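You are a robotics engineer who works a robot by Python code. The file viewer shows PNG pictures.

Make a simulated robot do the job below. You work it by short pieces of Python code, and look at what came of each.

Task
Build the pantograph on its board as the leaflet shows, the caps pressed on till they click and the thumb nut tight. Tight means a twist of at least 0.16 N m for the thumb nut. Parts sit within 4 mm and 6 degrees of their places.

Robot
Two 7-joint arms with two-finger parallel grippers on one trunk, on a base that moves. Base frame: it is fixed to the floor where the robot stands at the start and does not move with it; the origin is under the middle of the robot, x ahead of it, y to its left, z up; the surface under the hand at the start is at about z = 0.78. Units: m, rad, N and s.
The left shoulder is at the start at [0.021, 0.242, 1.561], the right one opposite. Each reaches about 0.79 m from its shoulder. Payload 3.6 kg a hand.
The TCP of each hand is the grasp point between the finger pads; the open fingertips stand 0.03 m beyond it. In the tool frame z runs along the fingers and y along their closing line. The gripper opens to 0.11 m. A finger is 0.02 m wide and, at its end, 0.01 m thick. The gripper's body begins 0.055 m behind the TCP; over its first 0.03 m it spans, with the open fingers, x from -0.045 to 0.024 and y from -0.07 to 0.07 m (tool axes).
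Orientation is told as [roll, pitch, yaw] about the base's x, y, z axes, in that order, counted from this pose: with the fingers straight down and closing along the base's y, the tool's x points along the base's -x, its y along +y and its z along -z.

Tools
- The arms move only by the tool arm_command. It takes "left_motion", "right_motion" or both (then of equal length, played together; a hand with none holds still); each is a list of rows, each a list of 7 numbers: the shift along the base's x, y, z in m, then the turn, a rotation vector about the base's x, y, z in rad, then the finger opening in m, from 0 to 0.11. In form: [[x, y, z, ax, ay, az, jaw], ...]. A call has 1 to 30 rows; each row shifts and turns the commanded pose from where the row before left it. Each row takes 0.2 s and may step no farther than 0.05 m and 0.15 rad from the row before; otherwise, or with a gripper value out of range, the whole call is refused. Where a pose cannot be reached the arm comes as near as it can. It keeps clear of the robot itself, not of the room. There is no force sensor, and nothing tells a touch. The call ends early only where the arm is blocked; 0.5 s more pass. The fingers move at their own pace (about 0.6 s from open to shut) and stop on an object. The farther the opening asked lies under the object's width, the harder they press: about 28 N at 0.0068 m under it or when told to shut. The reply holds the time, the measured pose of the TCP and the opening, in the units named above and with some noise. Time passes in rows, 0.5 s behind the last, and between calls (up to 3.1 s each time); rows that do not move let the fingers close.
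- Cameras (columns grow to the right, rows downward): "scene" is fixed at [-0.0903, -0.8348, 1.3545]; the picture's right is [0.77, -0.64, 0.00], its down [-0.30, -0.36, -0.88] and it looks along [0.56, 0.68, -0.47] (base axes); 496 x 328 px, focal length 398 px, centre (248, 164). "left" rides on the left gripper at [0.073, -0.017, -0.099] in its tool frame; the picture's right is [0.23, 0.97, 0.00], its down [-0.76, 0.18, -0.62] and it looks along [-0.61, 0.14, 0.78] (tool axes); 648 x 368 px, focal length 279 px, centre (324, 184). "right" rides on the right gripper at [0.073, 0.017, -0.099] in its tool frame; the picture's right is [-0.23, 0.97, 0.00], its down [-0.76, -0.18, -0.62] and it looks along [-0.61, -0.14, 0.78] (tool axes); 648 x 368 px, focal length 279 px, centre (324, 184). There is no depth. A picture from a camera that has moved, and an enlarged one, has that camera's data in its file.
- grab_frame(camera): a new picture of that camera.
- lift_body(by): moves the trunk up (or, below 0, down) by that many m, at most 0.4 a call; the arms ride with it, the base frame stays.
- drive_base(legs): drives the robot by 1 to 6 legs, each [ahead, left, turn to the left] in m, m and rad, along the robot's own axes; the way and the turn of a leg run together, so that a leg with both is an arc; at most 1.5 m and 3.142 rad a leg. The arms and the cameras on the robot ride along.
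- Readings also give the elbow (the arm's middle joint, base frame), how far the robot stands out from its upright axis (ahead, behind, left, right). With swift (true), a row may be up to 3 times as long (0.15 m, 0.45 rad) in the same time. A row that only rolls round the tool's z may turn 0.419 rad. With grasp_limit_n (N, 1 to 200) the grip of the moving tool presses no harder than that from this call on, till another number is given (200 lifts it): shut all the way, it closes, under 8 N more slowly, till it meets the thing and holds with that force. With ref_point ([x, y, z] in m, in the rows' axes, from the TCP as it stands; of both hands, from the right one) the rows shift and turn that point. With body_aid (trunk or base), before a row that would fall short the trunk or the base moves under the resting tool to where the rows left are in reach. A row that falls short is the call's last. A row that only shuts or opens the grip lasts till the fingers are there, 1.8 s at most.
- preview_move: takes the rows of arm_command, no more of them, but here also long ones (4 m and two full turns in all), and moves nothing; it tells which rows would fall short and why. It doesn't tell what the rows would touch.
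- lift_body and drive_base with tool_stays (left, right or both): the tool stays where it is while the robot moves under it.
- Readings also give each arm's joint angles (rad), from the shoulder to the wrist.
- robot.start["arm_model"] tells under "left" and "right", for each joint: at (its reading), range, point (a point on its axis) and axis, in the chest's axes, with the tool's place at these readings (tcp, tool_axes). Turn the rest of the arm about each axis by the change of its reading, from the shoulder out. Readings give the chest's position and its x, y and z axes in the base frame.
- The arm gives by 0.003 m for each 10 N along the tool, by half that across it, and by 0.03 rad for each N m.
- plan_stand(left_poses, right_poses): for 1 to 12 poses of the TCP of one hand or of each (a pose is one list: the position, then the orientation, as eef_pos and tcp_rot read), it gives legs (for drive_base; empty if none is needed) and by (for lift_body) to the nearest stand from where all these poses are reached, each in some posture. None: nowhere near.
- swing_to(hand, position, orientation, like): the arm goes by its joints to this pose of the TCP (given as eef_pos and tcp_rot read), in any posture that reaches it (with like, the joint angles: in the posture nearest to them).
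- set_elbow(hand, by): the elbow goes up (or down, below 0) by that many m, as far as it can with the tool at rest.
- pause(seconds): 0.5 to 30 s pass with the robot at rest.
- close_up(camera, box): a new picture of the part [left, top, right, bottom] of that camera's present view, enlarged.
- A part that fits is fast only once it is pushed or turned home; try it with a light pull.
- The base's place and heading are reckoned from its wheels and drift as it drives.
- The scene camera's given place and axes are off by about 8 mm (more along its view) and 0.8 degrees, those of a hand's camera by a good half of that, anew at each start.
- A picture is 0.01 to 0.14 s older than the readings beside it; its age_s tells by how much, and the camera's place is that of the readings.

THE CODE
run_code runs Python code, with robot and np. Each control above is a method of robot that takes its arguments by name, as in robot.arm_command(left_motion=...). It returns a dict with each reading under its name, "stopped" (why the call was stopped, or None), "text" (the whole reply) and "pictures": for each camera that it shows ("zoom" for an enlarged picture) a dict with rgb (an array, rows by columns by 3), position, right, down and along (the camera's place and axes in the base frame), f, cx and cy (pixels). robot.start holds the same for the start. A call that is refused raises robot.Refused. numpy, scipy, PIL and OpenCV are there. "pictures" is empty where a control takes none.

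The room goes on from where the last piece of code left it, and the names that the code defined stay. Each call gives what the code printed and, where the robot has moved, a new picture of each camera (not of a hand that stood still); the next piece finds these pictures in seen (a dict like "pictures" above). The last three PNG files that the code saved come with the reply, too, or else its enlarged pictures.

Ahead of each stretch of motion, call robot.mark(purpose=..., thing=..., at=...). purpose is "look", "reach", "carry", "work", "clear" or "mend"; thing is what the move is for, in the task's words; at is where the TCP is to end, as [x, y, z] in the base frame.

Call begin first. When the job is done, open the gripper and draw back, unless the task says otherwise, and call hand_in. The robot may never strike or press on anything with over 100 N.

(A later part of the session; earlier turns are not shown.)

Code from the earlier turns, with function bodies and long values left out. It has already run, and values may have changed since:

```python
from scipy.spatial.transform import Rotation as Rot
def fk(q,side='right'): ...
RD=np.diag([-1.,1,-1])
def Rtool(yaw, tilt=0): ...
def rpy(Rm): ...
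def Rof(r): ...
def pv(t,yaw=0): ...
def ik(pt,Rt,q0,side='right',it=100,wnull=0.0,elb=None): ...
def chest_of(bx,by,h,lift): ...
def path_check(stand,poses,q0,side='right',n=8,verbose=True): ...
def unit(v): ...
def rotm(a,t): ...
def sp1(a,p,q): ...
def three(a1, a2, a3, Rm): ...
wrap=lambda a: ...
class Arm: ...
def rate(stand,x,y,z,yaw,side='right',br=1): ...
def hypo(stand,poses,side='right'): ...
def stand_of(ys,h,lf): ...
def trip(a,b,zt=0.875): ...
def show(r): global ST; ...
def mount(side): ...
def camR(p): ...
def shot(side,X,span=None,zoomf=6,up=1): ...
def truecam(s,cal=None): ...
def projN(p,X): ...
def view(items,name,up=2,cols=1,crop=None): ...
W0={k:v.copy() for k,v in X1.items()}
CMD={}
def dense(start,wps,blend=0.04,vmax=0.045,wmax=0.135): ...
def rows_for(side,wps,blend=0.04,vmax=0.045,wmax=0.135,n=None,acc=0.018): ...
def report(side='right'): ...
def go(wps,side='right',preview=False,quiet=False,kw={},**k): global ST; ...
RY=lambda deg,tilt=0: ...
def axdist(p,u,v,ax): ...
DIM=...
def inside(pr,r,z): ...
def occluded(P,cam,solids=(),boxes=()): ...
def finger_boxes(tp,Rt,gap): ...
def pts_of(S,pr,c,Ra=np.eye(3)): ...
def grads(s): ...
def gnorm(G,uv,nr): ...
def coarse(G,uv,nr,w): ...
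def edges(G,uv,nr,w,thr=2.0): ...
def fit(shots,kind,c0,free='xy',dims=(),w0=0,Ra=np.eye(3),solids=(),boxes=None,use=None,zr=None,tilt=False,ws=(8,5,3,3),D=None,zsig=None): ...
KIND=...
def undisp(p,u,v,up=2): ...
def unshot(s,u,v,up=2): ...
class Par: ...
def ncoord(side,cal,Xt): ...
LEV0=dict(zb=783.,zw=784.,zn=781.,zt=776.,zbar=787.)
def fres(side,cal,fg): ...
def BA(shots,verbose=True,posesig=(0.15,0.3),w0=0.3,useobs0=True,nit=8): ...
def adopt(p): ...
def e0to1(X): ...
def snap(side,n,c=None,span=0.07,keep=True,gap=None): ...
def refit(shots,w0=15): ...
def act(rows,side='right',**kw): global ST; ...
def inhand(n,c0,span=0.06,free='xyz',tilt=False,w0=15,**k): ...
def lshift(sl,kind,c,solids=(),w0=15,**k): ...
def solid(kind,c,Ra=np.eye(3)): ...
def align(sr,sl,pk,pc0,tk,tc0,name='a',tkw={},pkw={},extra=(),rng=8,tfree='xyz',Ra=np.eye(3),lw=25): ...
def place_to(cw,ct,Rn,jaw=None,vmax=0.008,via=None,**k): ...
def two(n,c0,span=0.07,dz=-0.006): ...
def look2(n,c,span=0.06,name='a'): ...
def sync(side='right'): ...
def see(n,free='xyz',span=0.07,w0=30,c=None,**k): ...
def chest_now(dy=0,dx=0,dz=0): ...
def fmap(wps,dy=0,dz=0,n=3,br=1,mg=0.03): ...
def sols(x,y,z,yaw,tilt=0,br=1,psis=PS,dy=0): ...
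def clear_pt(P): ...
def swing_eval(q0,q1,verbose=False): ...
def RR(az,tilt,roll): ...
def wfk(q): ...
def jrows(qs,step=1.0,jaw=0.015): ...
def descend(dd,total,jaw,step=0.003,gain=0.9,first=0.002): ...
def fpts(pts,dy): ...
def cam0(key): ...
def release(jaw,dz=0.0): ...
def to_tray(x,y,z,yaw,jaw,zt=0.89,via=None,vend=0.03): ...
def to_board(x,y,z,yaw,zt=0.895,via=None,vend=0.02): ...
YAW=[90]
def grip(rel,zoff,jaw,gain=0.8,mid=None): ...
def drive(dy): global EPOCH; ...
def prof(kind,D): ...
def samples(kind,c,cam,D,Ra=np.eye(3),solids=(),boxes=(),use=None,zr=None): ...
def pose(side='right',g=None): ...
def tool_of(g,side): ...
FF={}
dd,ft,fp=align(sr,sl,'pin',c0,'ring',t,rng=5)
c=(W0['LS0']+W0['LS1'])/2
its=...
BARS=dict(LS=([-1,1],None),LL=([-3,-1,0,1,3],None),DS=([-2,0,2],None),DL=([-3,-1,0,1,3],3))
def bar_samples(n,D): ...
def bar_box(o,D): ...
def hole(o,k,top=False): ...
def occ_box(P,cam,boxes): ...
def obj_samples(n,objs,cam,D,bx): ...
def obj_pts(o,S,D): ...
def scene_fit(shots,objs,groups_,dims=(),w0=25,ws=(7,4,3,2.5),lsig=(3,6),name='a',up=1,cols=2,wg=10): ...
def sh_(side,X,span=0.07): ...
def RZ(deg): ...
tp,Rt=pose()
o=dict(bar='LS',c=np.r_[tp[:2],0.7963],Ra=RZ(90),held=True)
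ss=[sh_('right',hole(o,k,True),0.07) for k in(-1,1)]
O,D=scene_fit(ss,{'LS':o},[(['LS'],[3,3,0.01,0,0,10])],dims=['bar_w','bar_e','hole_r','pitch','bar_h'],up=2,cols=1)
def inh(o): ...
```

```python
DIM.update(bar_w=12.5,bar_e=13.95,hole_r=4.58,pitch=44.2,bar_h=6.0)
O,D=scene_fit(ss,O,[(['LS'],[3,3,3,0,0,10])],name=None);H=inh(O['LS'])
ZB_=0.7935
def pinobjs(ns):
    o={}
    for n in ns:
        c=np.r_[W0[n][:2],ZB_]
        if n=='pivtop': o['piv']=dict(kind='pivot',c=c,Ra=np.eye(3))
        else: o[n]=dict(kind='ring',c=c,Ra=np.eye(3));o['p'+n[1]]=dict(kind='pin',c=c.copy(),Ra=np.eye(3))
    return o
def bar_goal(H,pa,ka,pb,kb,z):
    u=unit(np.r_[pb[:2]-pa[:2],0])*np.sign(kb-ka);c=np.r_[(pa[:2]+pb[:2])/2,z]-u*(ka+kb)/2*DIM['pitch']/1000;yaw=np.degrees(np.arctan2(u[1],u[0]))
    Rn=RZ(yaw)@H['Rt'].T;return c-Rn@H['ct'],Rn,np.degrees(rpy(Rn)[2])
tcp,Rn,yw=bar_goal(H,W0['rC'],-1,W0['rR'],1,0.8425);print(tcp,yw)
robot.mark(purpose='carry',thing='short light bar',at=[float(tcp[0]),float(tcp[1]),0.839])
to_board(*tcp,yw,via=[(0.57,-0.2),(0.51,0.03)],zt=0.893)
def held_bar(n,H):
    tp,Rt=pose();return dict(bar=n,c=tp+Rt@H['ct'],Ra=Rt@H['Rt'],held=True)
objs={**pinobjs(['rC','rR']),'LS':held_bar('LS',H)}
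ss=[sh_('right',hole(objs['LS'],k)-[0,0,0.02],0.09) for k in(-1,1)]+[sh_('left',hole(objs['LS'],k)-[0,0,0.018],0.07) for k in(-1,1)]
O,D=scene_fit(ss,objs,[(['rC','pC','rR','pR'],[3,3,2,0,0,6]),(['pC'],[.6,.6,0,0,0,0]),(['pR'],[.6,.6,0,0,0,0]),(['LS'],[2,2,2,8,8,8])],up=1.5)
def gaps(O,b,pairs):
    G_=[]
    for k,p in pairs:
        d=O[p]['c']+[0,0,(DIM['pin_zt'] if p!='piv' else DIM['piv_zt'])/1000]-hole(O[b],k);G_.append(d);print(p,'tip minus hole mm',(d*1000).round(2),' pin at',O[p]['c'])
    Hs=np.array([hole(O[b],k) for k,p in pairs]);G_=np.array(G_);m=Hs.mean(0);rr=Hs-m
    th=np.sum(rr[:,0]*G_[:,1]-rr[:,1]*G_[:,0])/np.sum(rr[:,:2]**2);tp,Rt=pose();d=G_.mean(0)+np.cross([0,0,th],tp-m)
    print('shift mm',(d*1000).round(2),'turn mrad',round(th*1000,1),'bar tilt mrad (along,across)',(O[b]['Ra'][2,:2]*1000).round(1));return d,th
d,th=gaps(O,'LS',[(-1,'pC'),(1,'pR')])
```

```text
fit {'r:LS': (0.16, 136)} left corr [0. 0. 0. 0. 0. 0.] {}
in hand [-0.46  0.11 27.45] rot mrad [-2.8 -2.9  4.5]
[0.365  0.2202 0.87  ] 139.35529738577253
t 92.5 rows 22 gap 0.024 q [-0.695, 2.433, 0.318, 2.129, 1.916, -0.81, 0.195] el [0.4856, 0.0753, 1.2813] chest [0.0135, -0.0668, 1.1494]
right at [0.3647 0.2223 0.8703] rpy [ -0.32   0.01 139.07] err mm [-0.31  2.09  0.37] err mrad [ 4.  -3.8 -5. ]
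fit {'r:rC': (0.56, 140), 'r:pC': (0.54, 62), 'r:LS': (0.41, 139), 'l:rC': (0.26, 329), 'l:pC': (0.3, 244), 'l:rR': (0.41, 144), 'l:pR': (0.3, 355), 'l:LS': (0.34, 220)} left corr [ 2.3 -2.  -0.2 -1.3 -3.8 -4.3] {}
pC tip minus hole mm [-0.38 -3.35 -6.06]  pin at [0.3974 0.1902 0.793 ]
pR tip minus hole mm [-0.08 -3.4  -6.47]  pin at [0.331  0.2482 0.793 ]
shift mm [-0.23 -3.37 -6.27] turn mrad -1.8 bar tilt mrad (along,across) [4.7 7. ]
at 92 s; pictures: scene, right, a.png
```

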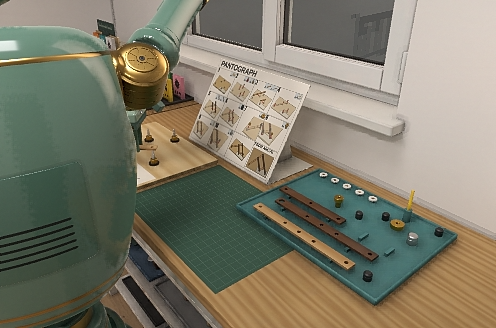

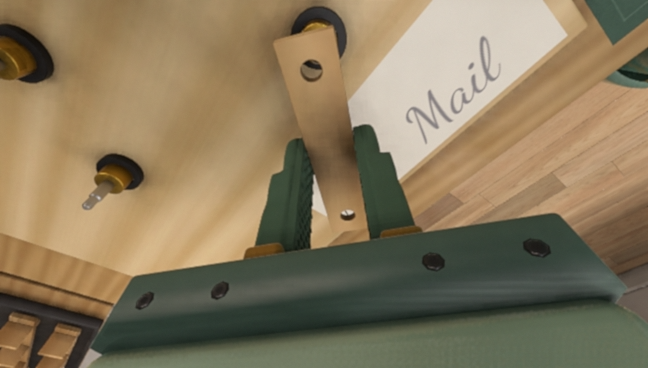

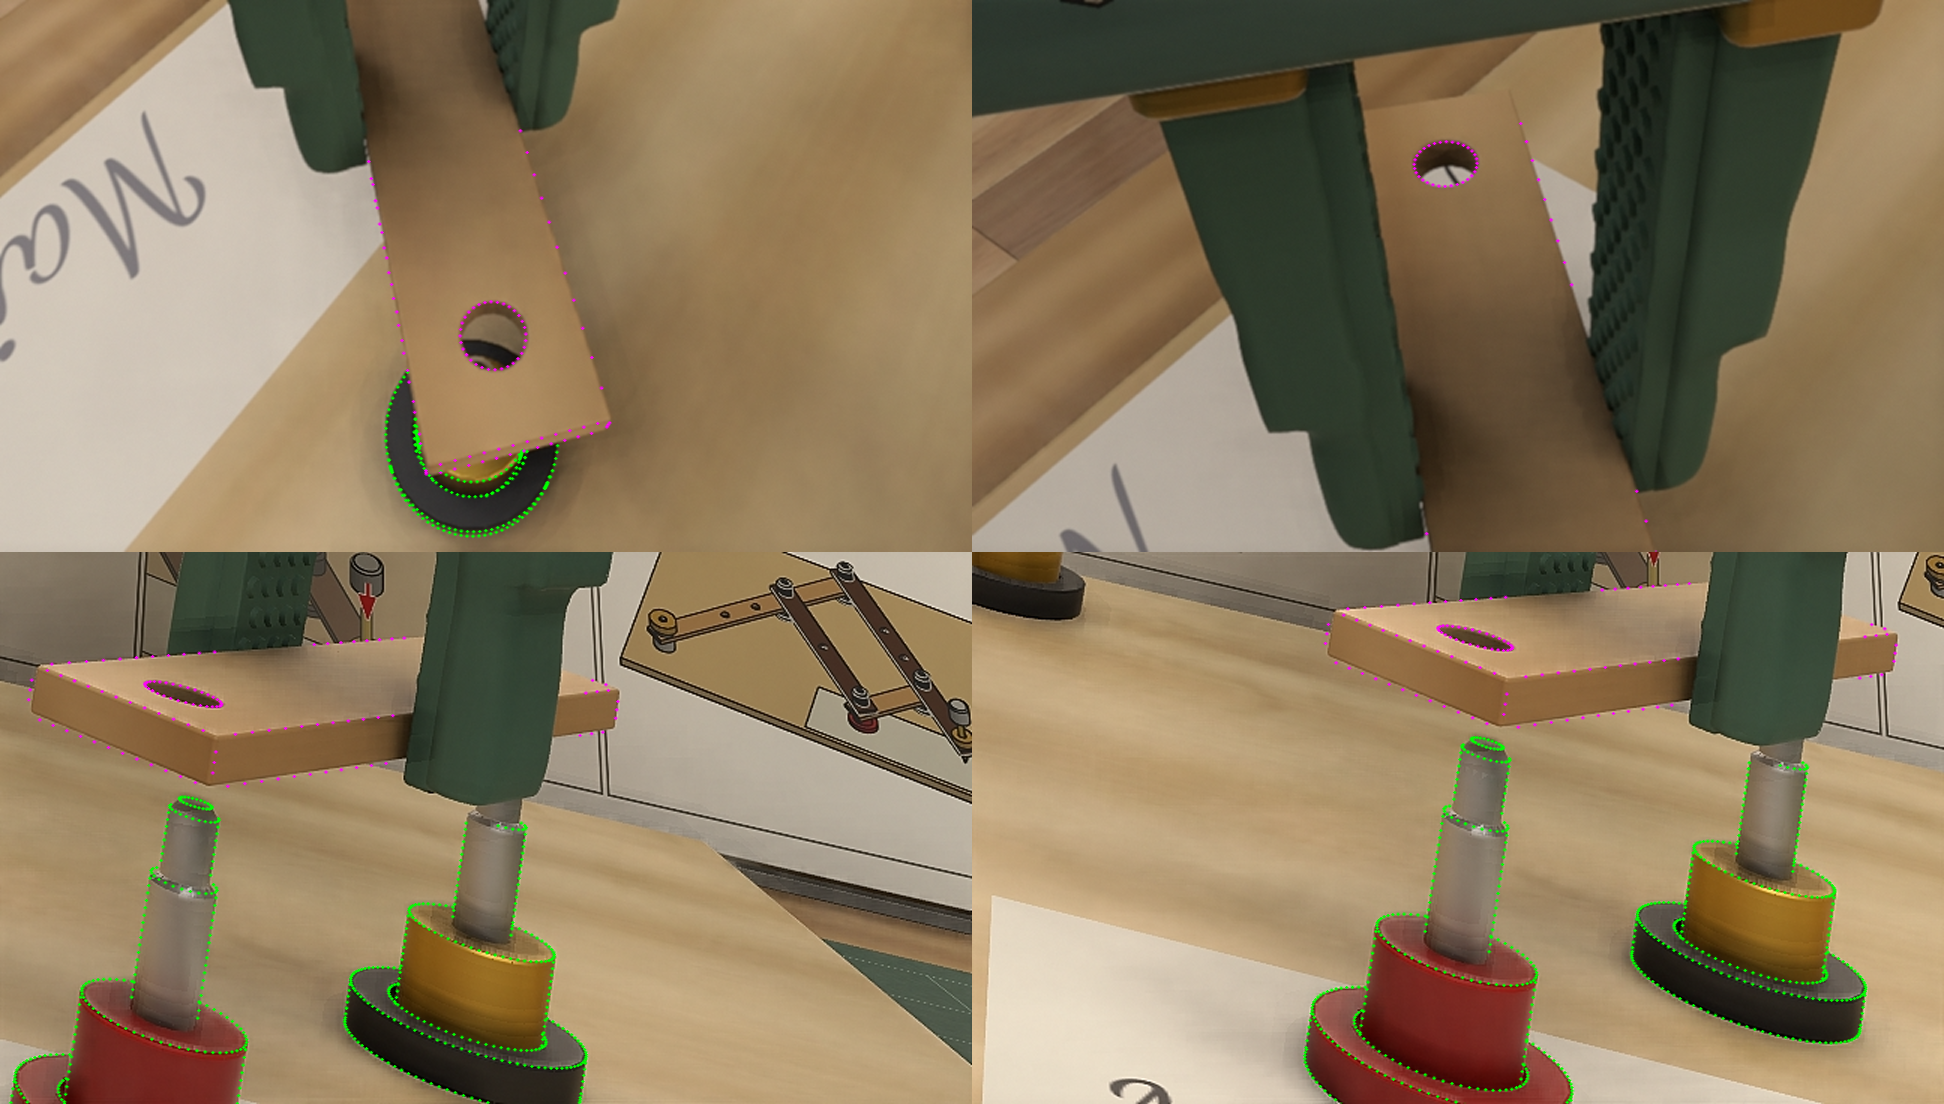

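```python
O,D=scene_fit(ss,O,[(['rC','pC','rR','pR'],[3,3,2,0,0,6]),(['pC'],[.6,.6,0,0,0,0]),(['pR'],[.6,.6,0,0,0,0]),(['LS'],[2,2,2,8,8,8])],dims=['bar_h','bar_w'],name=None)
DIM['bar_h']=D['bar_h'];d,th=gaps(O,'LS',[(-1,'pC'),(1,'pR')])
def lower(d,th,first,total,step=0.005,tilt=(0,0)):
    jaw=CMD['right'][2];rows=[[d[0],d[1],-first,tilt[0],tilt[1],th,jaw]];n=int(np.ceil((total-first)/step))
    rows+=[[0,0,-(total-first)/n,0,0,0,jaw]]*n
    z0=ST['right_eef_pos'][2];r=act(rows);print('asked',round(total*1000,1),'sank',round((z0-r['right_eef_pos'][2])*1000,1));return r
lower(d,th,0.002,-d[2]+(DIM['pin_zt']-DIM['pin_h'])/1000-0.0005,step=0.0045)
ss=[sh_('right',pose()[0]-[0,0,0.03],0.16),sh_('left',(W0['rC']+W0['rR'])/2+[0,0,0.015],0.07)];view([(s,[]) for s in ss],'a',up=1.5,cols=2)
```

```text
fit {'r:rC': (0.55, 141), 'r:pC': (0.52, 64), 'r:LS': (0.34, 139), 'l:rC': (0.26, 329), 'l:pC': (0.31, 242), 'l:rR': (0.36, 144), 'l:pR': (0.31, 354), 'l:LS': (0.18, 226)} left corr [ 2.3 -2.1 -0.  -2.  -3.  -3.9] {'bar_h': 5.68, 'bar_w': 12.35}
pC tip minus hole mm [-0.39 -3.25 -6.38]  pin at [0.3974 0.1902 0.7932]
pR tip minus hole mm [-0.1  -3.42 -6.76]  pin at [0.331  0.2482 0.7932]
shift mm [-0.25 -3.34 -6.57] turn mrad -0.6 bar tilt mrad (along,across) [4.2 4.2]
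t 94.6 gap 0.024 q [-0.869, 2.349, 0.424, 2.094, 1.761, -0.871, 0.293] el [0.5023, 0.0754, 1.2411]
right at [0.3645 0.2176 0.8395] rpy [ -0.33   0.02 139.17] err mm [-0.31  0.72  1.17] err mrad [ 4.1 -4.1 -2.6]
asked 31.6 sank 30.1
at 95 s; pictures: scene, right, a.png
```

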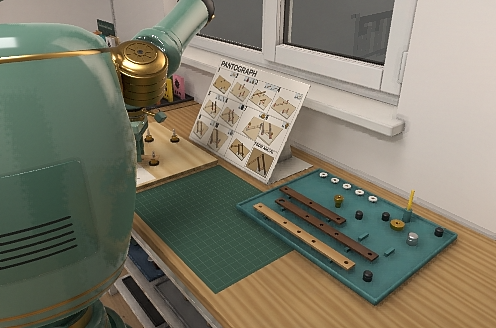

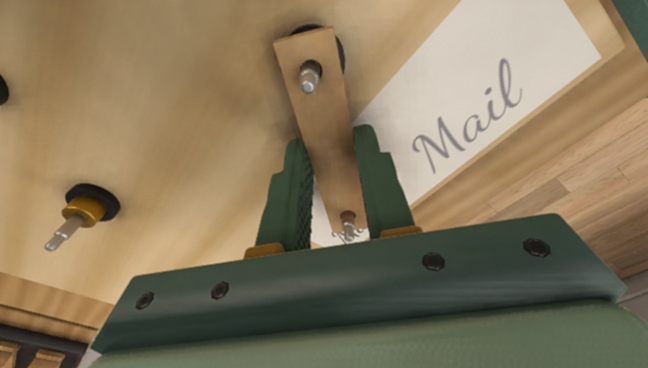

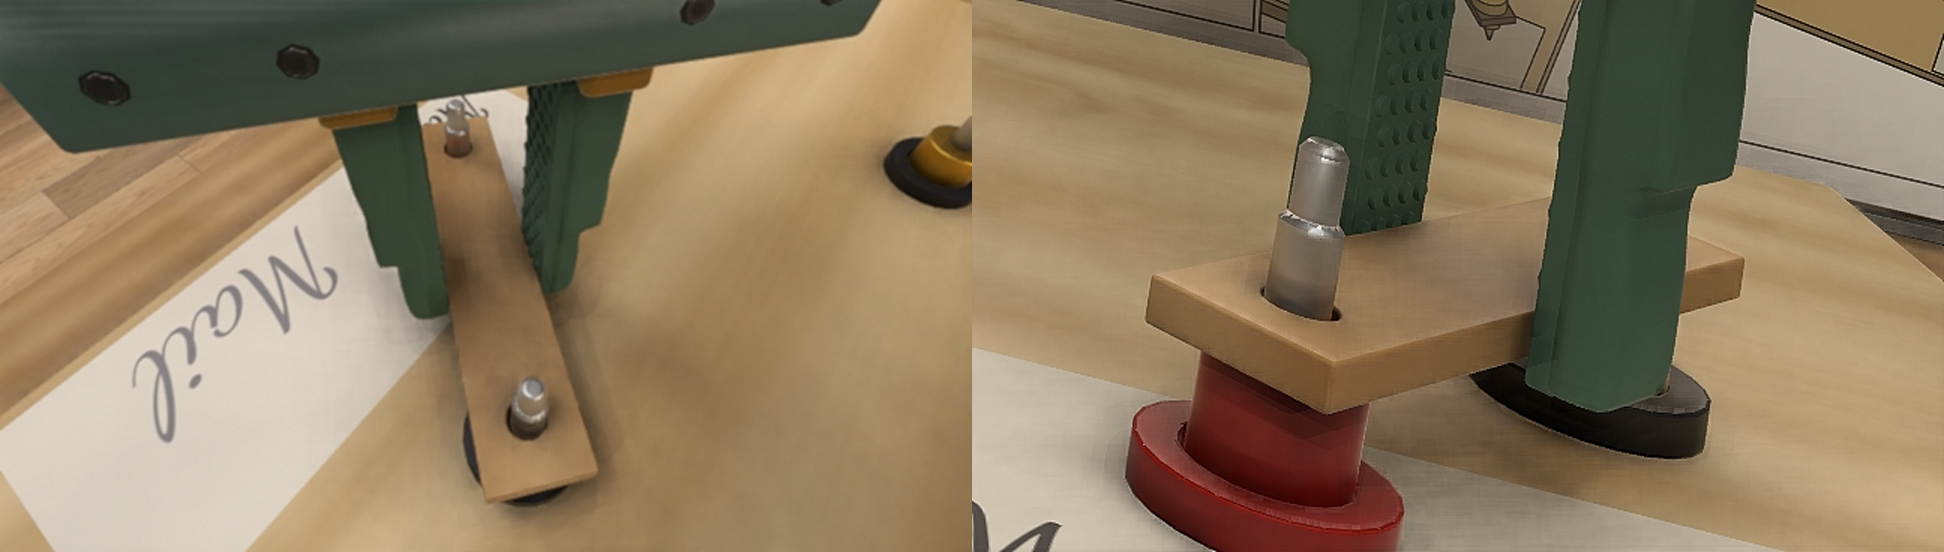

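```python
W0['rC'][:2]=O['rC']['c'][:2];W0['rR'][:2]=O['rR']['c'][:2];DIM['bar_w']=12.4
release(0.036,-0.0005)
c=W0['LL2']+[0.001,-0.0005,0];print(c)
robot.mark(purpose='reach',thing='long light bar',at=[float(c[0]),float(c[1]),0.8255])
to_tray(c[0],c[1],0.8255,89.6,0.035,via=[(0.50,0.02),(0.53,-0.18)],zt=0.88)
```

```text
t 95.2 gap 0.0357 q [-0.871, 2.347, 0.422, 2.094, 1.763, -0.871, 0.293] el [0.5022, 0.0724, 1.2404]
right at [0.3662 0.2169 0.8377] rpy [ -0.25   0.04 138.98] err mm [ 1.38  0.06 -0.21] err mrad [ 2.8 -3.3 -5.9]
[ 0.481  -0.3363  0.8014]
t 99.2 rows 18 gap 0.0357 q [0.953, 2.468, -2.478, 2.068, 2.513, -0.138, -1.719] el [0.4281, -0.3088, 1.2983] chest [0.0123, -0.0677, 1.1525]
right at [ 0.48   -0.3362  0.8259] rpy [-0.31  0.07 89.58] err mm [-1.06  0.07  0.36] err mrad [-1.3 -5.5 -0.4]
at 99 s; pictures: scene, right
```

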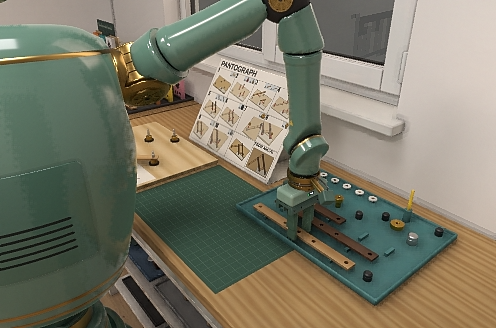

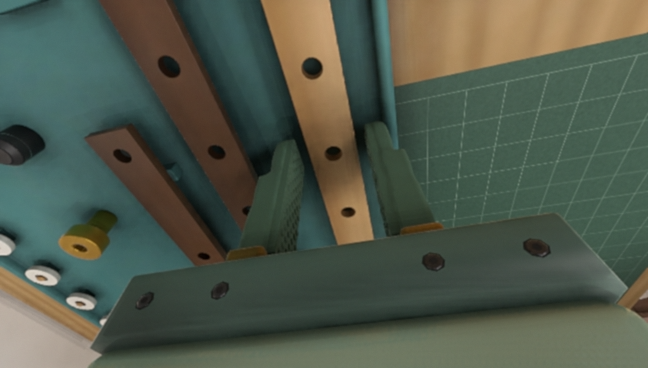

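```python
tp,Rt=pose()
objs={'LL':dict(bar='LL',c=np.r_[c[:2],0.7957],Ra=RZ(89.6)),'DL':dict(bar='DL',c=np.r_[W0['DL2'][:2]+[.001,-.0005],0.7957],Ra=RZ(89.65)),'DS':dict(bar='DS',c=np.r_[W0['DS1'][:2]+[.001,-.0005],0.7957],Ra=RZ(89.1))}
ss=[sh_('right',hole(objs['LL'],k,True),0.07) for k in(-1,1)]+[sh_('right',hole(objs['DL'],-0.4,True),0.1),sh_('right',hole(objs['DS'],-1.5,True),0.1)]
O,D=scene_fit(ss,objs,[(['LL','DL','DS'],[2,2,2,3,3,0]),(['LL'],[2,2,0,0,0,10]),(['DL'],[2,2,0,0,0,10]),(['DS'],[2,2,0,0,0,10])],w0=15)
BARW={}
for n in O: print(n,O[n]['c'],np.degrees(np.arctan2(O[n]['Ra'][1,0],O[n]['Ra'][0,0])).round(2));BARW[n]=O[n]
print('rel',(O['LL']['c']-tp)*1000)
```

```text
fit {'r:LL': (0.33, 386), 'r:DL': (0.23, 292), 'r:DS': (0.17, 244)} left corr [0. 0. 0. 0. 0. 0.] {}
LL [ 0.4796 -0.3363  0.7966] 89.59
DL [ 0.5391 -0.3513  0.7965] 89.54
DS [ 0.5894 -0.2723  0.7962] 89.56
rel [ -0.3371  -0.0686 -29.3077]
at 99 s; pictures: a.png
```

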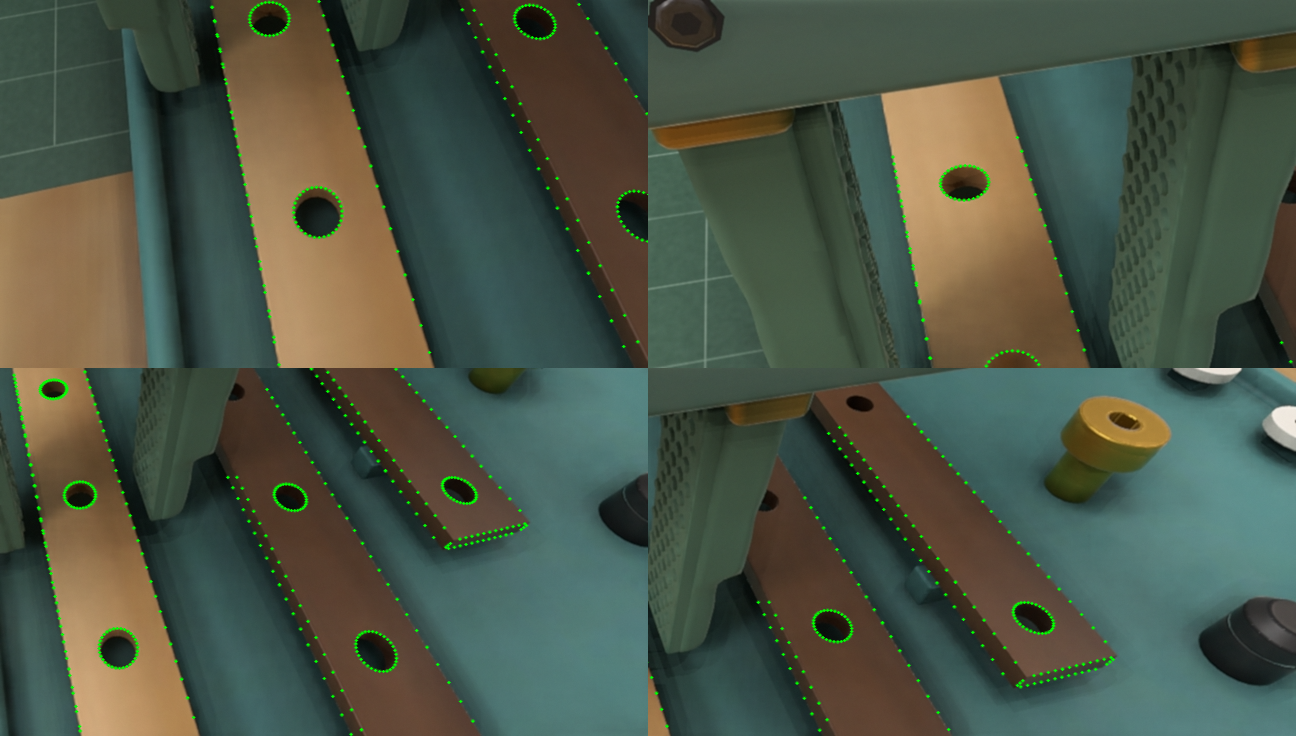

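```python
act([[0,0,0,0,0,0,0.018]])
ss=[sh_('right',hole(O['LL'],k,True),0.07) for k in(-1,1)];o=dict(O['LL']);o['held']=True
O,D=scene_fit(ss,{'LL':o},[(['LL'],[2,2,1,4,4,10])],name=None);H=inh(O['LL'])
tcp,Rn,yw=bar_goal(H,W0['rB'],-3,W0['pivtop'],3,0.845);print(tcp,yw,W0['pivtop'],W0['rA'],W0['rB'])
robot.mark(purpose='carry',thing='long light bar',at=[float(tcp[0]),float(tcp[1]),0.841])
to_board(*tcp,yw,via=[(0.535,-0.12),(0.50,0.12)],zt=0.895)
objs={**pinobjs(['rA','rB','pivtop']),'LL':held_bar('LL',H)}
ss=[sh_('right',hole(objs['LL'],k)-[0,0,0.02],0.09) for k in(-1,1)]+[sh_('left',hole(objs['LL'],k)-[0,0,0.018],0.07) for k in(-3,-1,3)]
GLL=[(['rA','pA','rB','pB','piv'],[3,3,2,0,0,6]),(['rB','pB'],[.5,.5,0,0,0,0]),(['piv'],[.7,.7,0,0,0,0]),(['pA'],[.6,.6,0,0,0,0]),(['pB'],[.6,.6,0,0,0,0]),(['LL'],[2,2,2,8,10,8])]
O,D=scene_fit(ss,objs,GLL,up=1.5)
d,th=gaps(O,'LL',[(-3,'pB'),(-1,'pA'),(3,'piv')])
```

```text
t 100.1 gap 0.0243 q [0.948, 2.466, -2.475, 2.07, 2.513, -0.138, -1.717] el [0.4266, -0.3056, 1.2988]
right at [ 0.4813 -0.3349  0.8267] rpy [-0.22  0.15 89.62] err mm [0.33 1.45 1.16] err mrad [-2.6 -3.8  0.4]
fit {'r:LL': (0.25, 161)} left corr [0. 0. 0. 0. 0. 0.] {}
in hand [ 0.35  0.13 29.32] rot mrad [-5.9  1.4  0.8]
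[0.4362 0.388  0.8743] 139.01705318668314 [0.3364 0.4748 0.8386] [0.4697 0.3594 0.7998] [0.5365 0.3007 0.7998]
21 rows; preview: right hand would fall short: row 3 (row 3: joint 2, 5 at its end (1 is at the shoulder); short by 0.014 m and 0.017 rad; another posture of the arm reaches the last pose; with body_aid the robot looks for a place from which the rows are in reach)
Traceback (most recent call last):
  File "code73", line 7, in <module>
    to_board(*tcp,yw,via=[(0.535,-0.12),(0.50,0.12)],zt=0.895)
    ~~~~~~~~^^^^^^^^^^^^^^^^^^^^^^^^^^^^^^^^^^^^^^^^^^^^^^^^^^
  File "code60", line 14, in to_board
    return to_tray(x,y,z,yaw,CMD['right'][2],zt,via or VIA,vend)
  File "code60", line 11, in to_tray
    if r is None: raise Exception('not in reach')
                  ^^^^^^^^^^^^^^^^^^^^^^^^^^^^^^^
Exception: not in reach
at 100 s; pictures: scene, right, 537_zoom.png, 539_zoom.png
```

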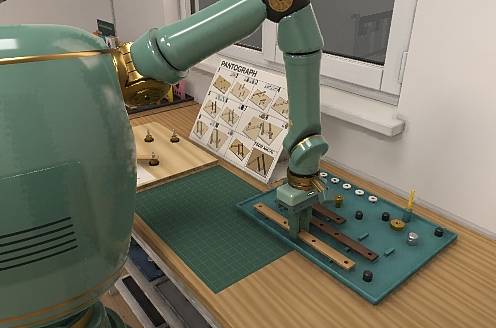

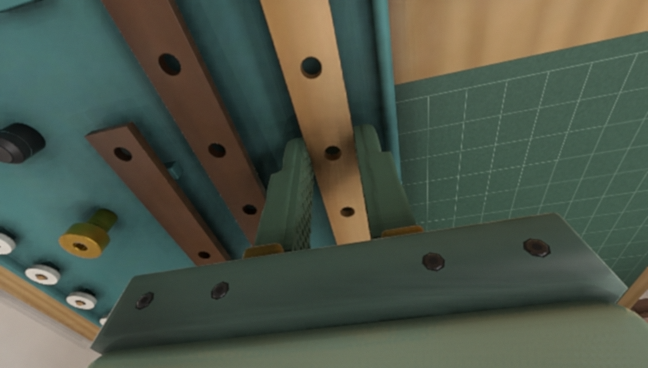

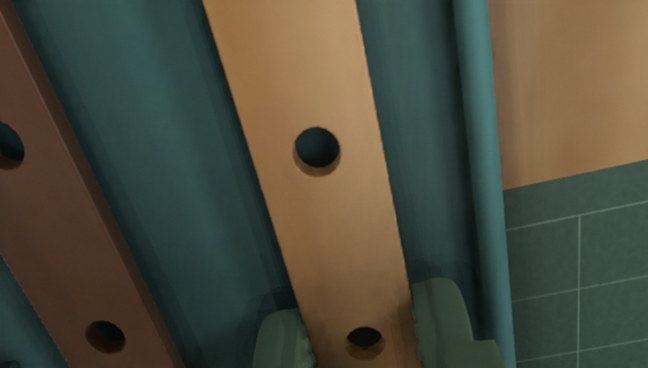

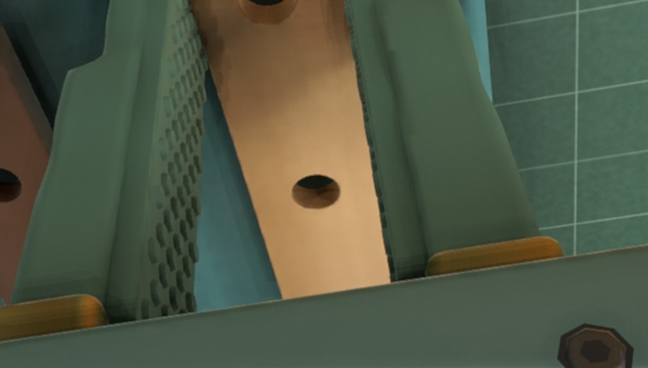

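```python
tp=CMD['right'][0].copy();j=0.018
r=go([([tp[0],tp[1],0.856],RY(89.6),j),([0.53,-0.13,0.875],RY(102),j),([0.50,0.12,0.897],RY(120),j),([tcp[0],tcp[1],0.897],RY(yw),j),(tcp,RY(yw),j)],blend=[0.015,0.1,0.1,0.015],vmax=[0.045]*4+[0.02])
assert r;YAW[0]=yw
objs={**pinobjs(['rA','rB','pivtop']),'LL':held_bar('LL',H)}
ss=[sh_('right',hole(objs['LL'],k)-[0,0,0.02],0.09) for k in(-1,1)]+[sh_('left',hole(objs['LL'],k)-[0,0,0.018],0.07) for k in(-3,-1,3)]
GLL=[(['rA','pA','rB','pB','piv'],[3,3,2,0,0,6]),(['rB','pB'],[.5,.5,0,0,0,0]),(['piv'],[.7,.7,0,0,0,0]),(['pA'],[.6,.6,0,0,0,0]),(['pB'],[.6,.6,0,0,0,0]),(['LL'],[2,2,2,8,10,8])]
O,D=scene_fit(ss,objs,GLL,up=1.5)
d,th=gaps(O,'LL',[(-3,'pB'),(-1,'pA'),(3,'piv')])
```

```text
t 104.8 rows 21 gap 0.0243 q [-1.096, 2.534, 0.698, 1.253, 2.41, -1.203, -0.311] el [0.4587, 0.1364, 1.2015] chest [0.0122, -0.0667, 1.1511]
right at [0.4354 0.3877 0.8736] rpy [ -0.22   0.33 138.66] err mm [-0.74 -0.24 -0.76] err mrad [-0.9 -6.9 -6.2]
fit {'r:rA': (0.11, 36), 'r:LL': (0.28, 180), 'l:rA': (0.22, 350), 'l:pA': (0.39, 361), 'l:rB': (0.19, 350), 'l:pB': (0.3, 360), 'l:LL': (0.19, 541), 'l:piv': (0.34, 217)} left corr [ 2.3 -0.6  0.6 -0.9 -3.1 -2.7] {}
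pB tip minus hole mm [ 0.02  1.52 -8.05]  pin at [0.5354 0.3013 0.7932]
pA tip minus hole mm [ 0.08  0.88 -7.66]  pin at [0.4691 0.3591 0.7932]
piv tip minus hole mm [-1.2 -0.2 -4.1]  pin at [0.335  0.4748 0.7932]
shift mm [-0.45  0.64 -6.6 ] turn mrad 8.1 bar tilt mrad (along,across) [-4.4  0.7]
at 105 s; pictures: scene, right, a.png
```

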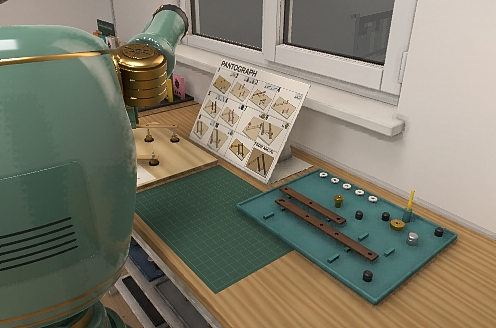

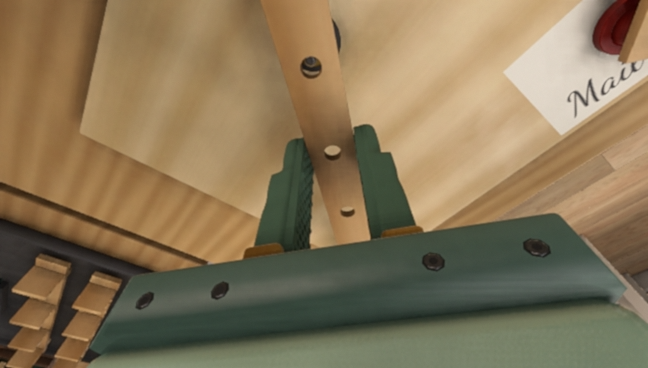

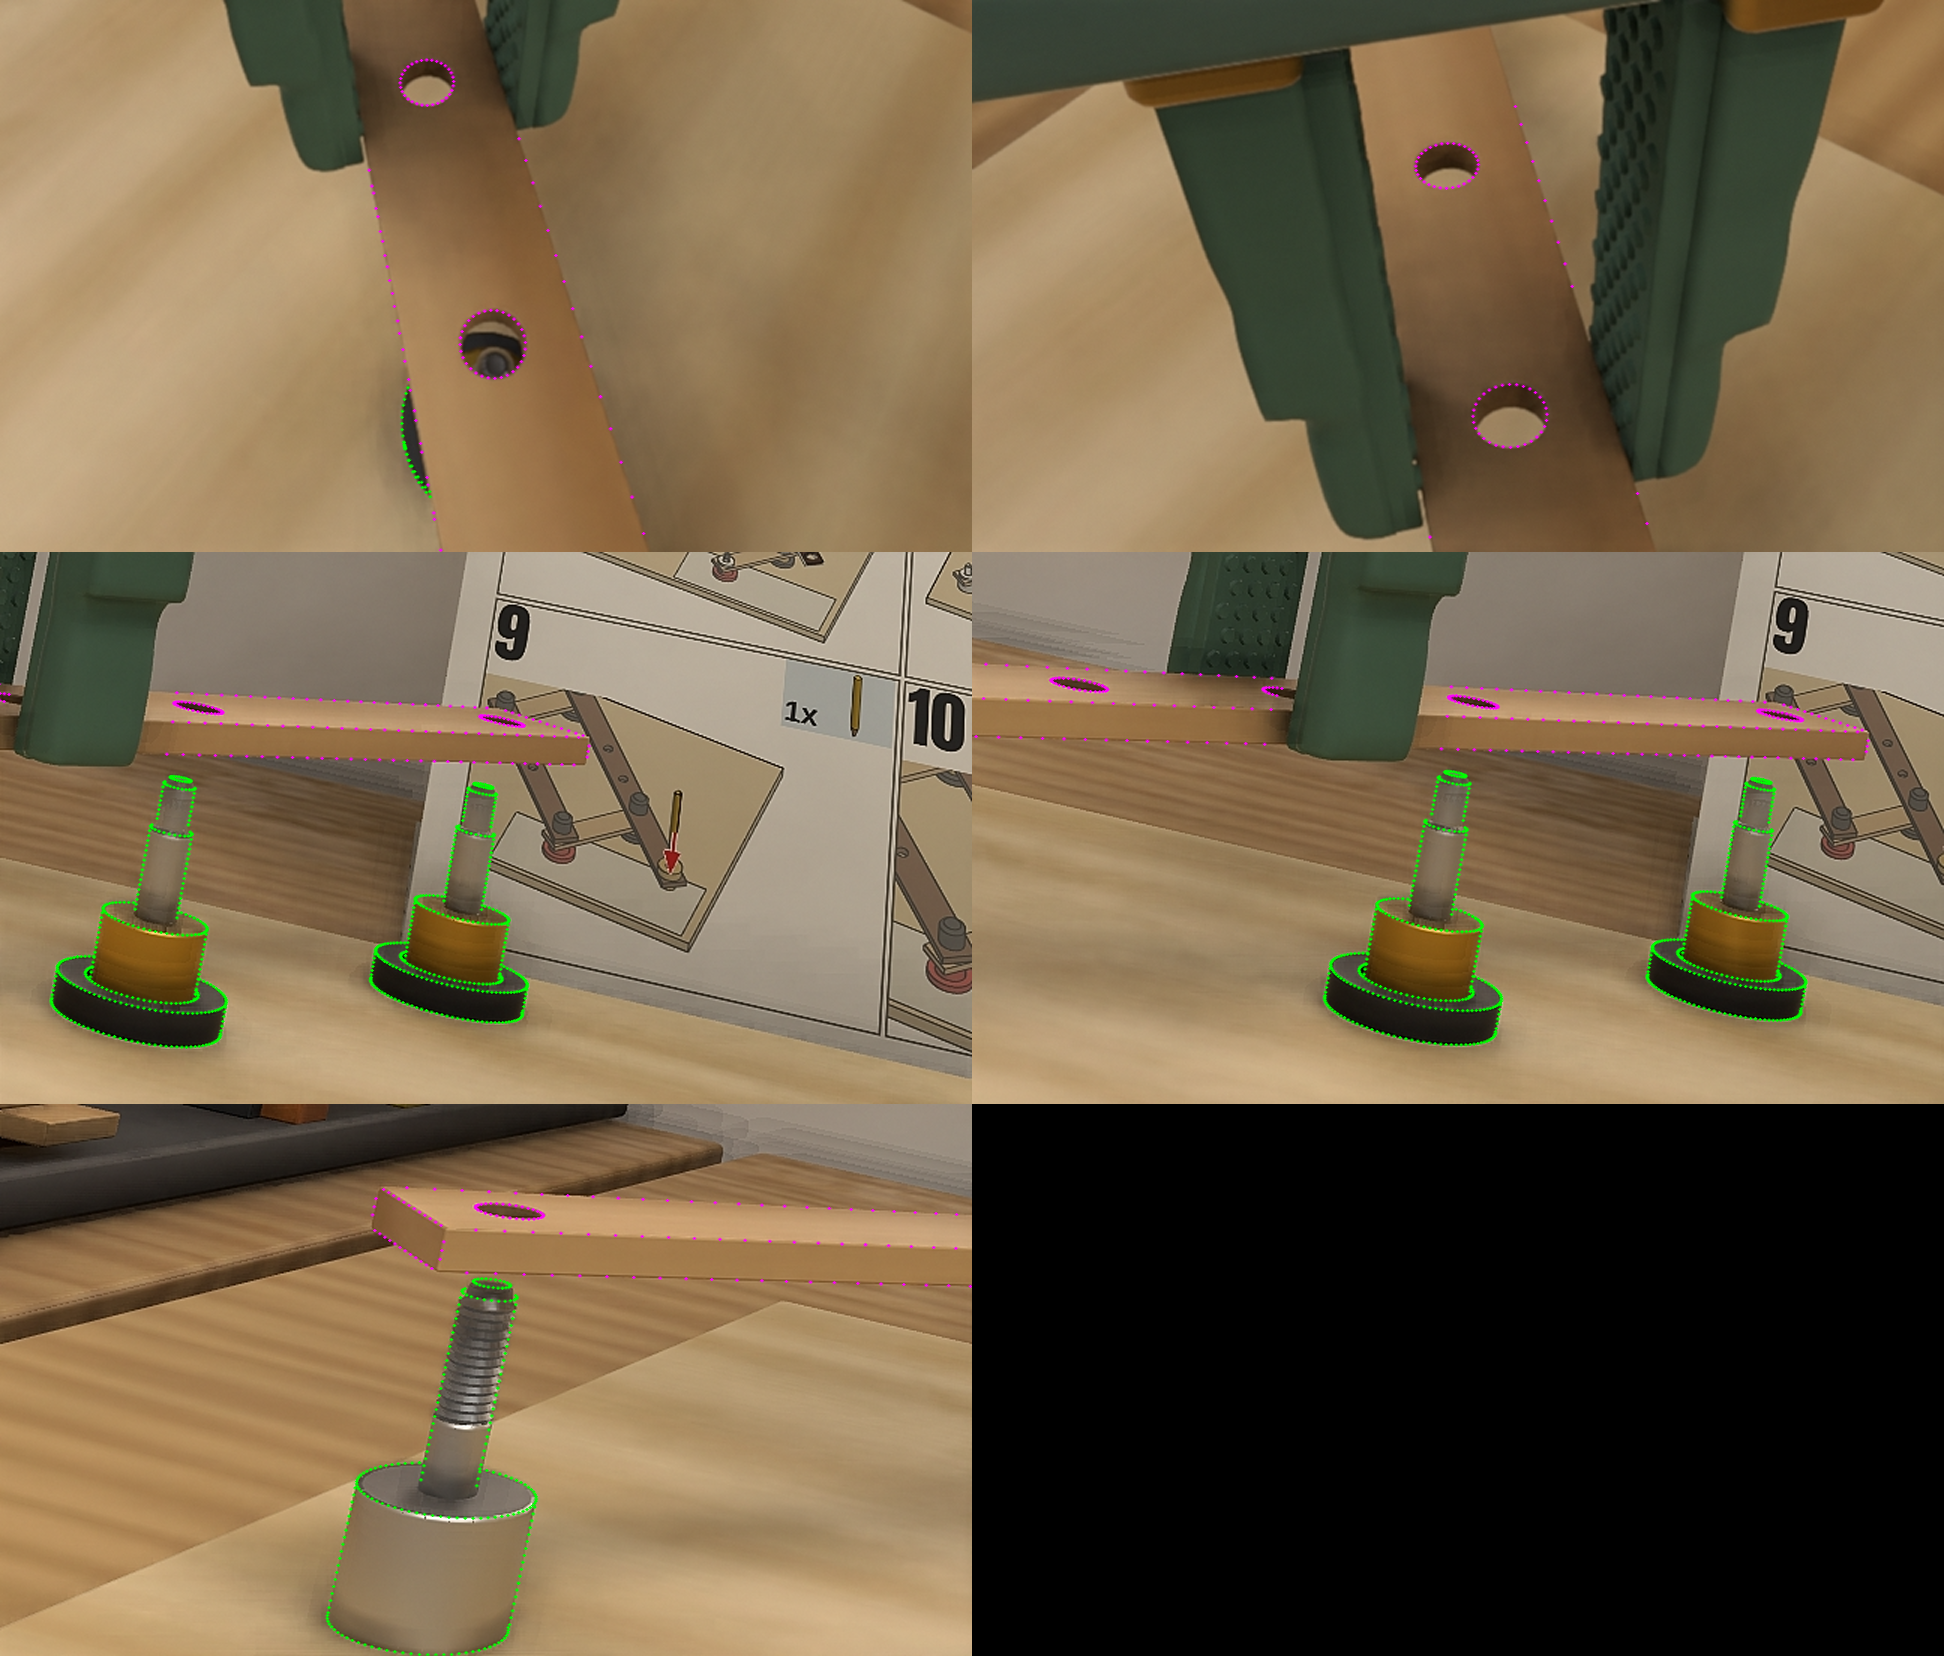

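```python
uv=projN(truecam(ss[0]),O['pA']['c']+[0,0,DIM['pin_zt']/1000])[0];print('predicted tip in picture',(648-uv[0])*1.5,(368-uv[1])*1.5)
def lower(d,th,first,total,step=0.005,tilt=(0,0)):
    jaw=CMD['right'][2];rows=[[d[0],d[1],-first,tilt[0],tilt[1],th,jaw]];n=int(np.ceil((total-first)/step))
    rows+=[[0,0,-(total-first)/n,0,0,0,jaw]]*n
    pv=robot.preview_move(right_motion=[[float(v) for v in r] for r in rows])['text']
    if 'every row' not in pv: raise Exception(pv)
    z0=ST['right_eef_pos'][2];r=act(rows);print('asked',round(total*1000,1),'sank',round((z0-r['right_eef_pos'][2])*1000,1));return r
assert np.hypot((648-uv[0])*1.5-493,(368-uv[1])*1.5-365)<8
for a,b in(('rA','rA'),('rB','rB'),('pivtop','piv')): W0[a][:2]=O[b]['c'][:2]
lower(d,th,0.001,0.012,step=0.003)
objs={k:v for k,v in O.items() if k!='LL'};objs['LL']=dict(O['LL']);objs['LL']['c']=O['LL']['c']+[d[0],d[1],-0.012];objs['LL']['Ra']=rotm([0,0,1],th)@O['LL']['Ra']
ss=[sh_('right',hole(objs['LL'],k)-[0,0,0.01],0.09) for k in(-1,1)]+[sh_('left',hole(objs['LL'],k)-[0,0,0.01],0.07) for k in(-2,3)]
O,D=scene_fit(ss,objs,GLL,up=1.5)
d,th=gaps(O,'LL',[(-3,'pB'),(-1,'pA'),(3,'piv')])
```

```text
predicted tip in picture 493.15498098488774 364.94378666014563
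t 106.3 gap 0.0243 q [-1.124, 2.541, 0.702, 1.234, 2.402, -1.183, -0.332] el [0.4602, 0.1382, 1.1962]
right at [0.4359 0.3894 0.863 ] rpy [ -0.19   0.34 139.19] err mm [0.19 0.78 0.71] err mrad [-1.4 -6.6 -5. ]
asked 12.0 sank 9.9
fit {'r:rA': (0.2, 42), 'r:LL': (0.22, 178), 'l:rA': (0.22, 175), 'l:pA': (0.42, 132), 'l:rB': (0.19, 175), 'l:pB': (0.21, 133), 'l:LL': (0.17, 317), 'l:piv': (0.36, 193)} left corr [ 1.8 -0.1  1.2 -1.2 -2.  -1. ] {}
pB tip minus hole mm [-1.57 -0.38  3.22]  pin at [0.5351 0.302  0.7936]
pA tip minus hole mm [-0.68 -0.44  3.49]  pin at [0.469  0.3597 0.7936]
piv tip minus hole mm [-0.84 -0.19  6.81]  pin at [0.335  0.4755 0.7936]
shift mm [-1.01 -0.31  4.51] turn mrad -2.1 bar tilt mrad (along,across) [-3.1  0.3]
at 106 s; pictures: scene, right, a.png
```

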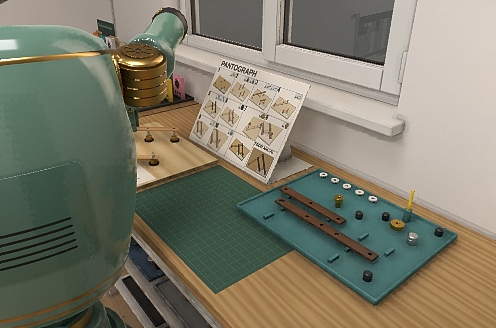

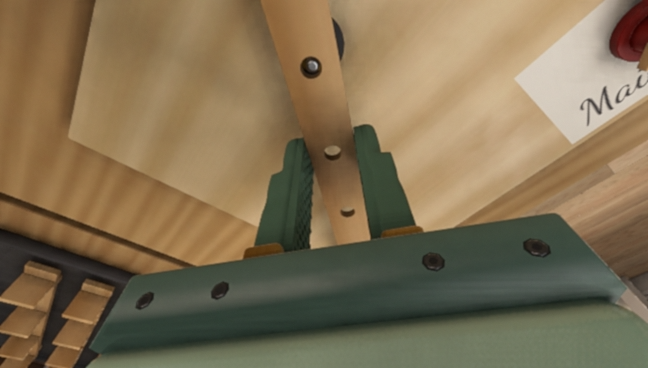

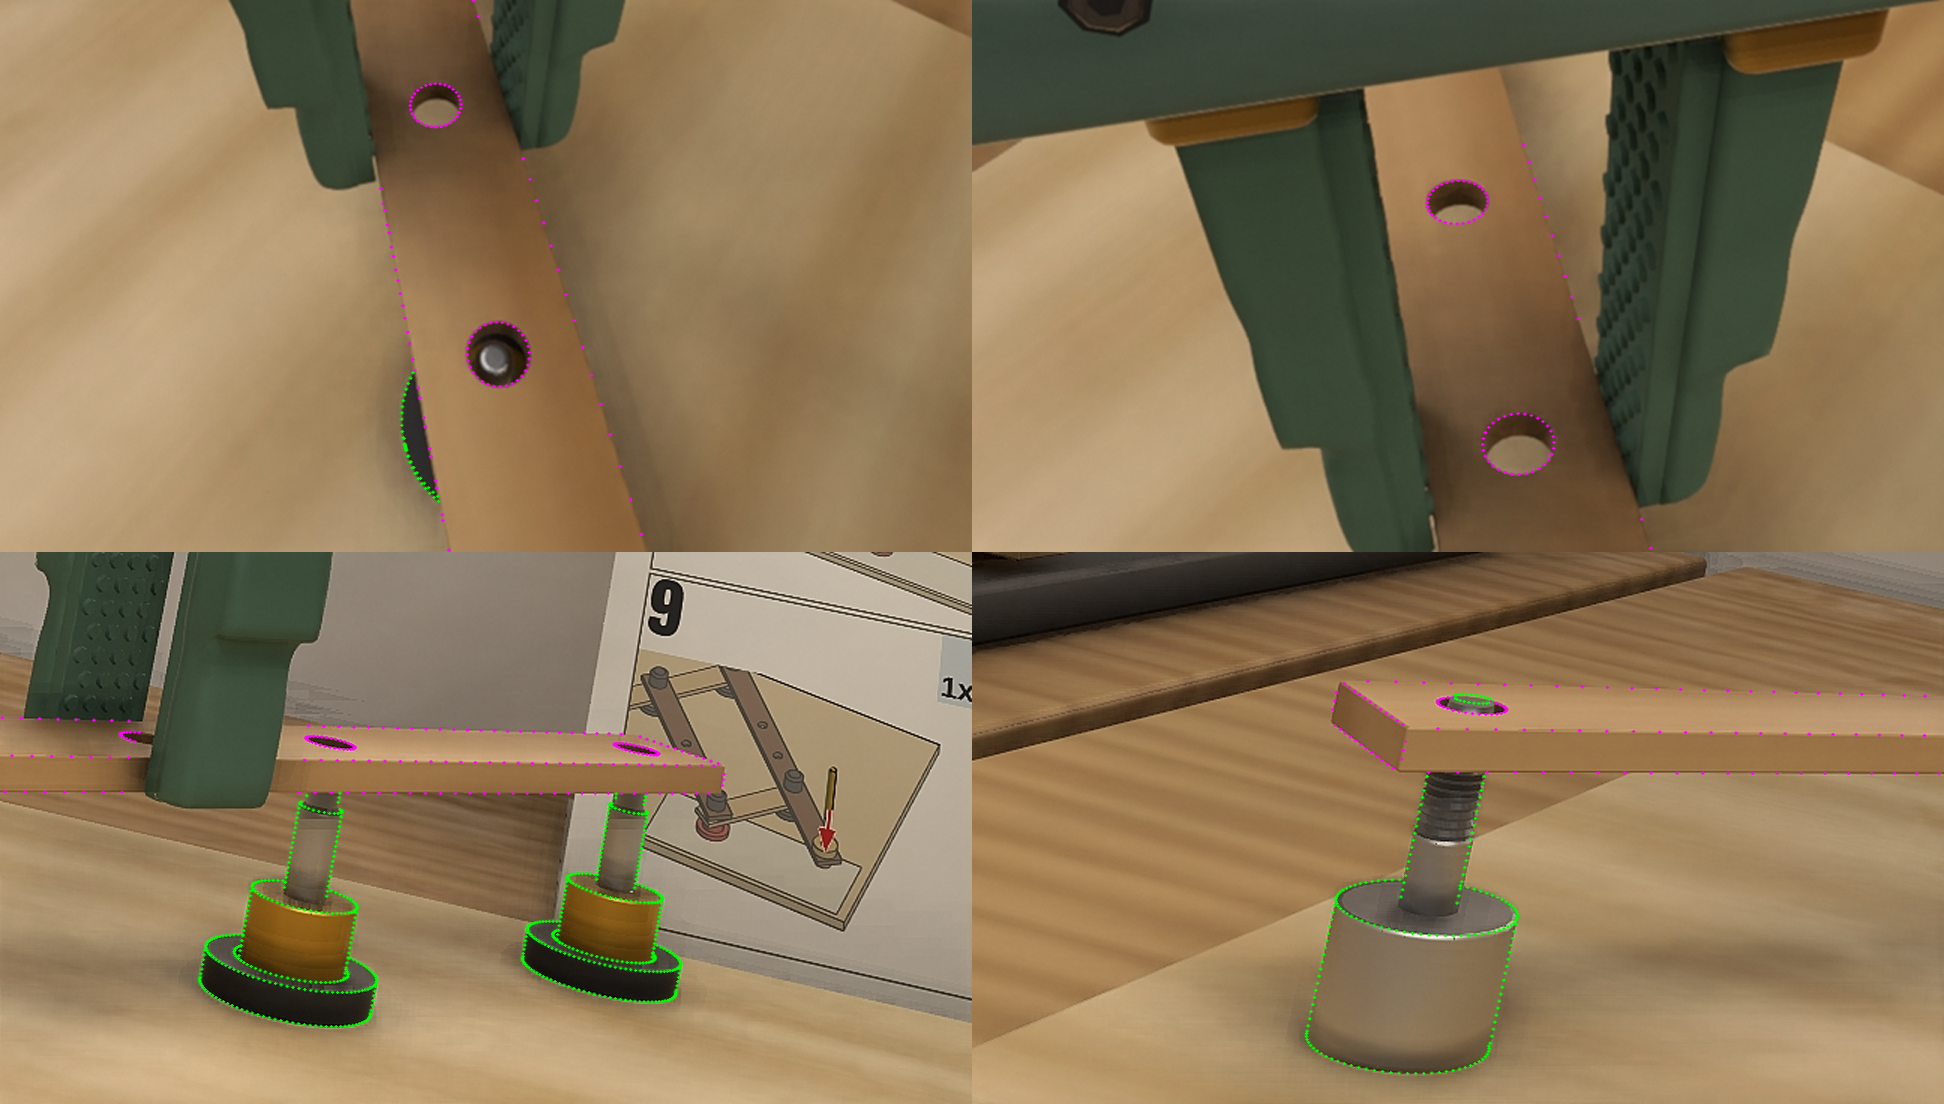

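```python
lower(d*0.8,th*0.7,0.002,0.0218,step=0.004)
ss=[sh_('left',np.r_[(W0['rA'][:2]+W0['rB'][:2])/2,0.815],0.07),sh_('left',np.r_[W0['pivtop'][:2],0.815],0.07)];view([(s,[]) for s in ss],'a',up=1.5,cols=2)
```

```text
t 107.9 gap 0.0243 q [-1.168, 2.562, 0.677, 1.213, 2.398, -1.121, -0.36] el [0.4556, 0.1416, 1.1879]
right at [0.4344 0.3881 0.8408] rpy [ -0.17   0.21 139.08] err mm [-0.53 -0.24  0.27] err mrad [-0.1 -4.7 -5.6]
asked 21.8 sank 22.8
at 108 s; pictures: scene, right, a.png
```

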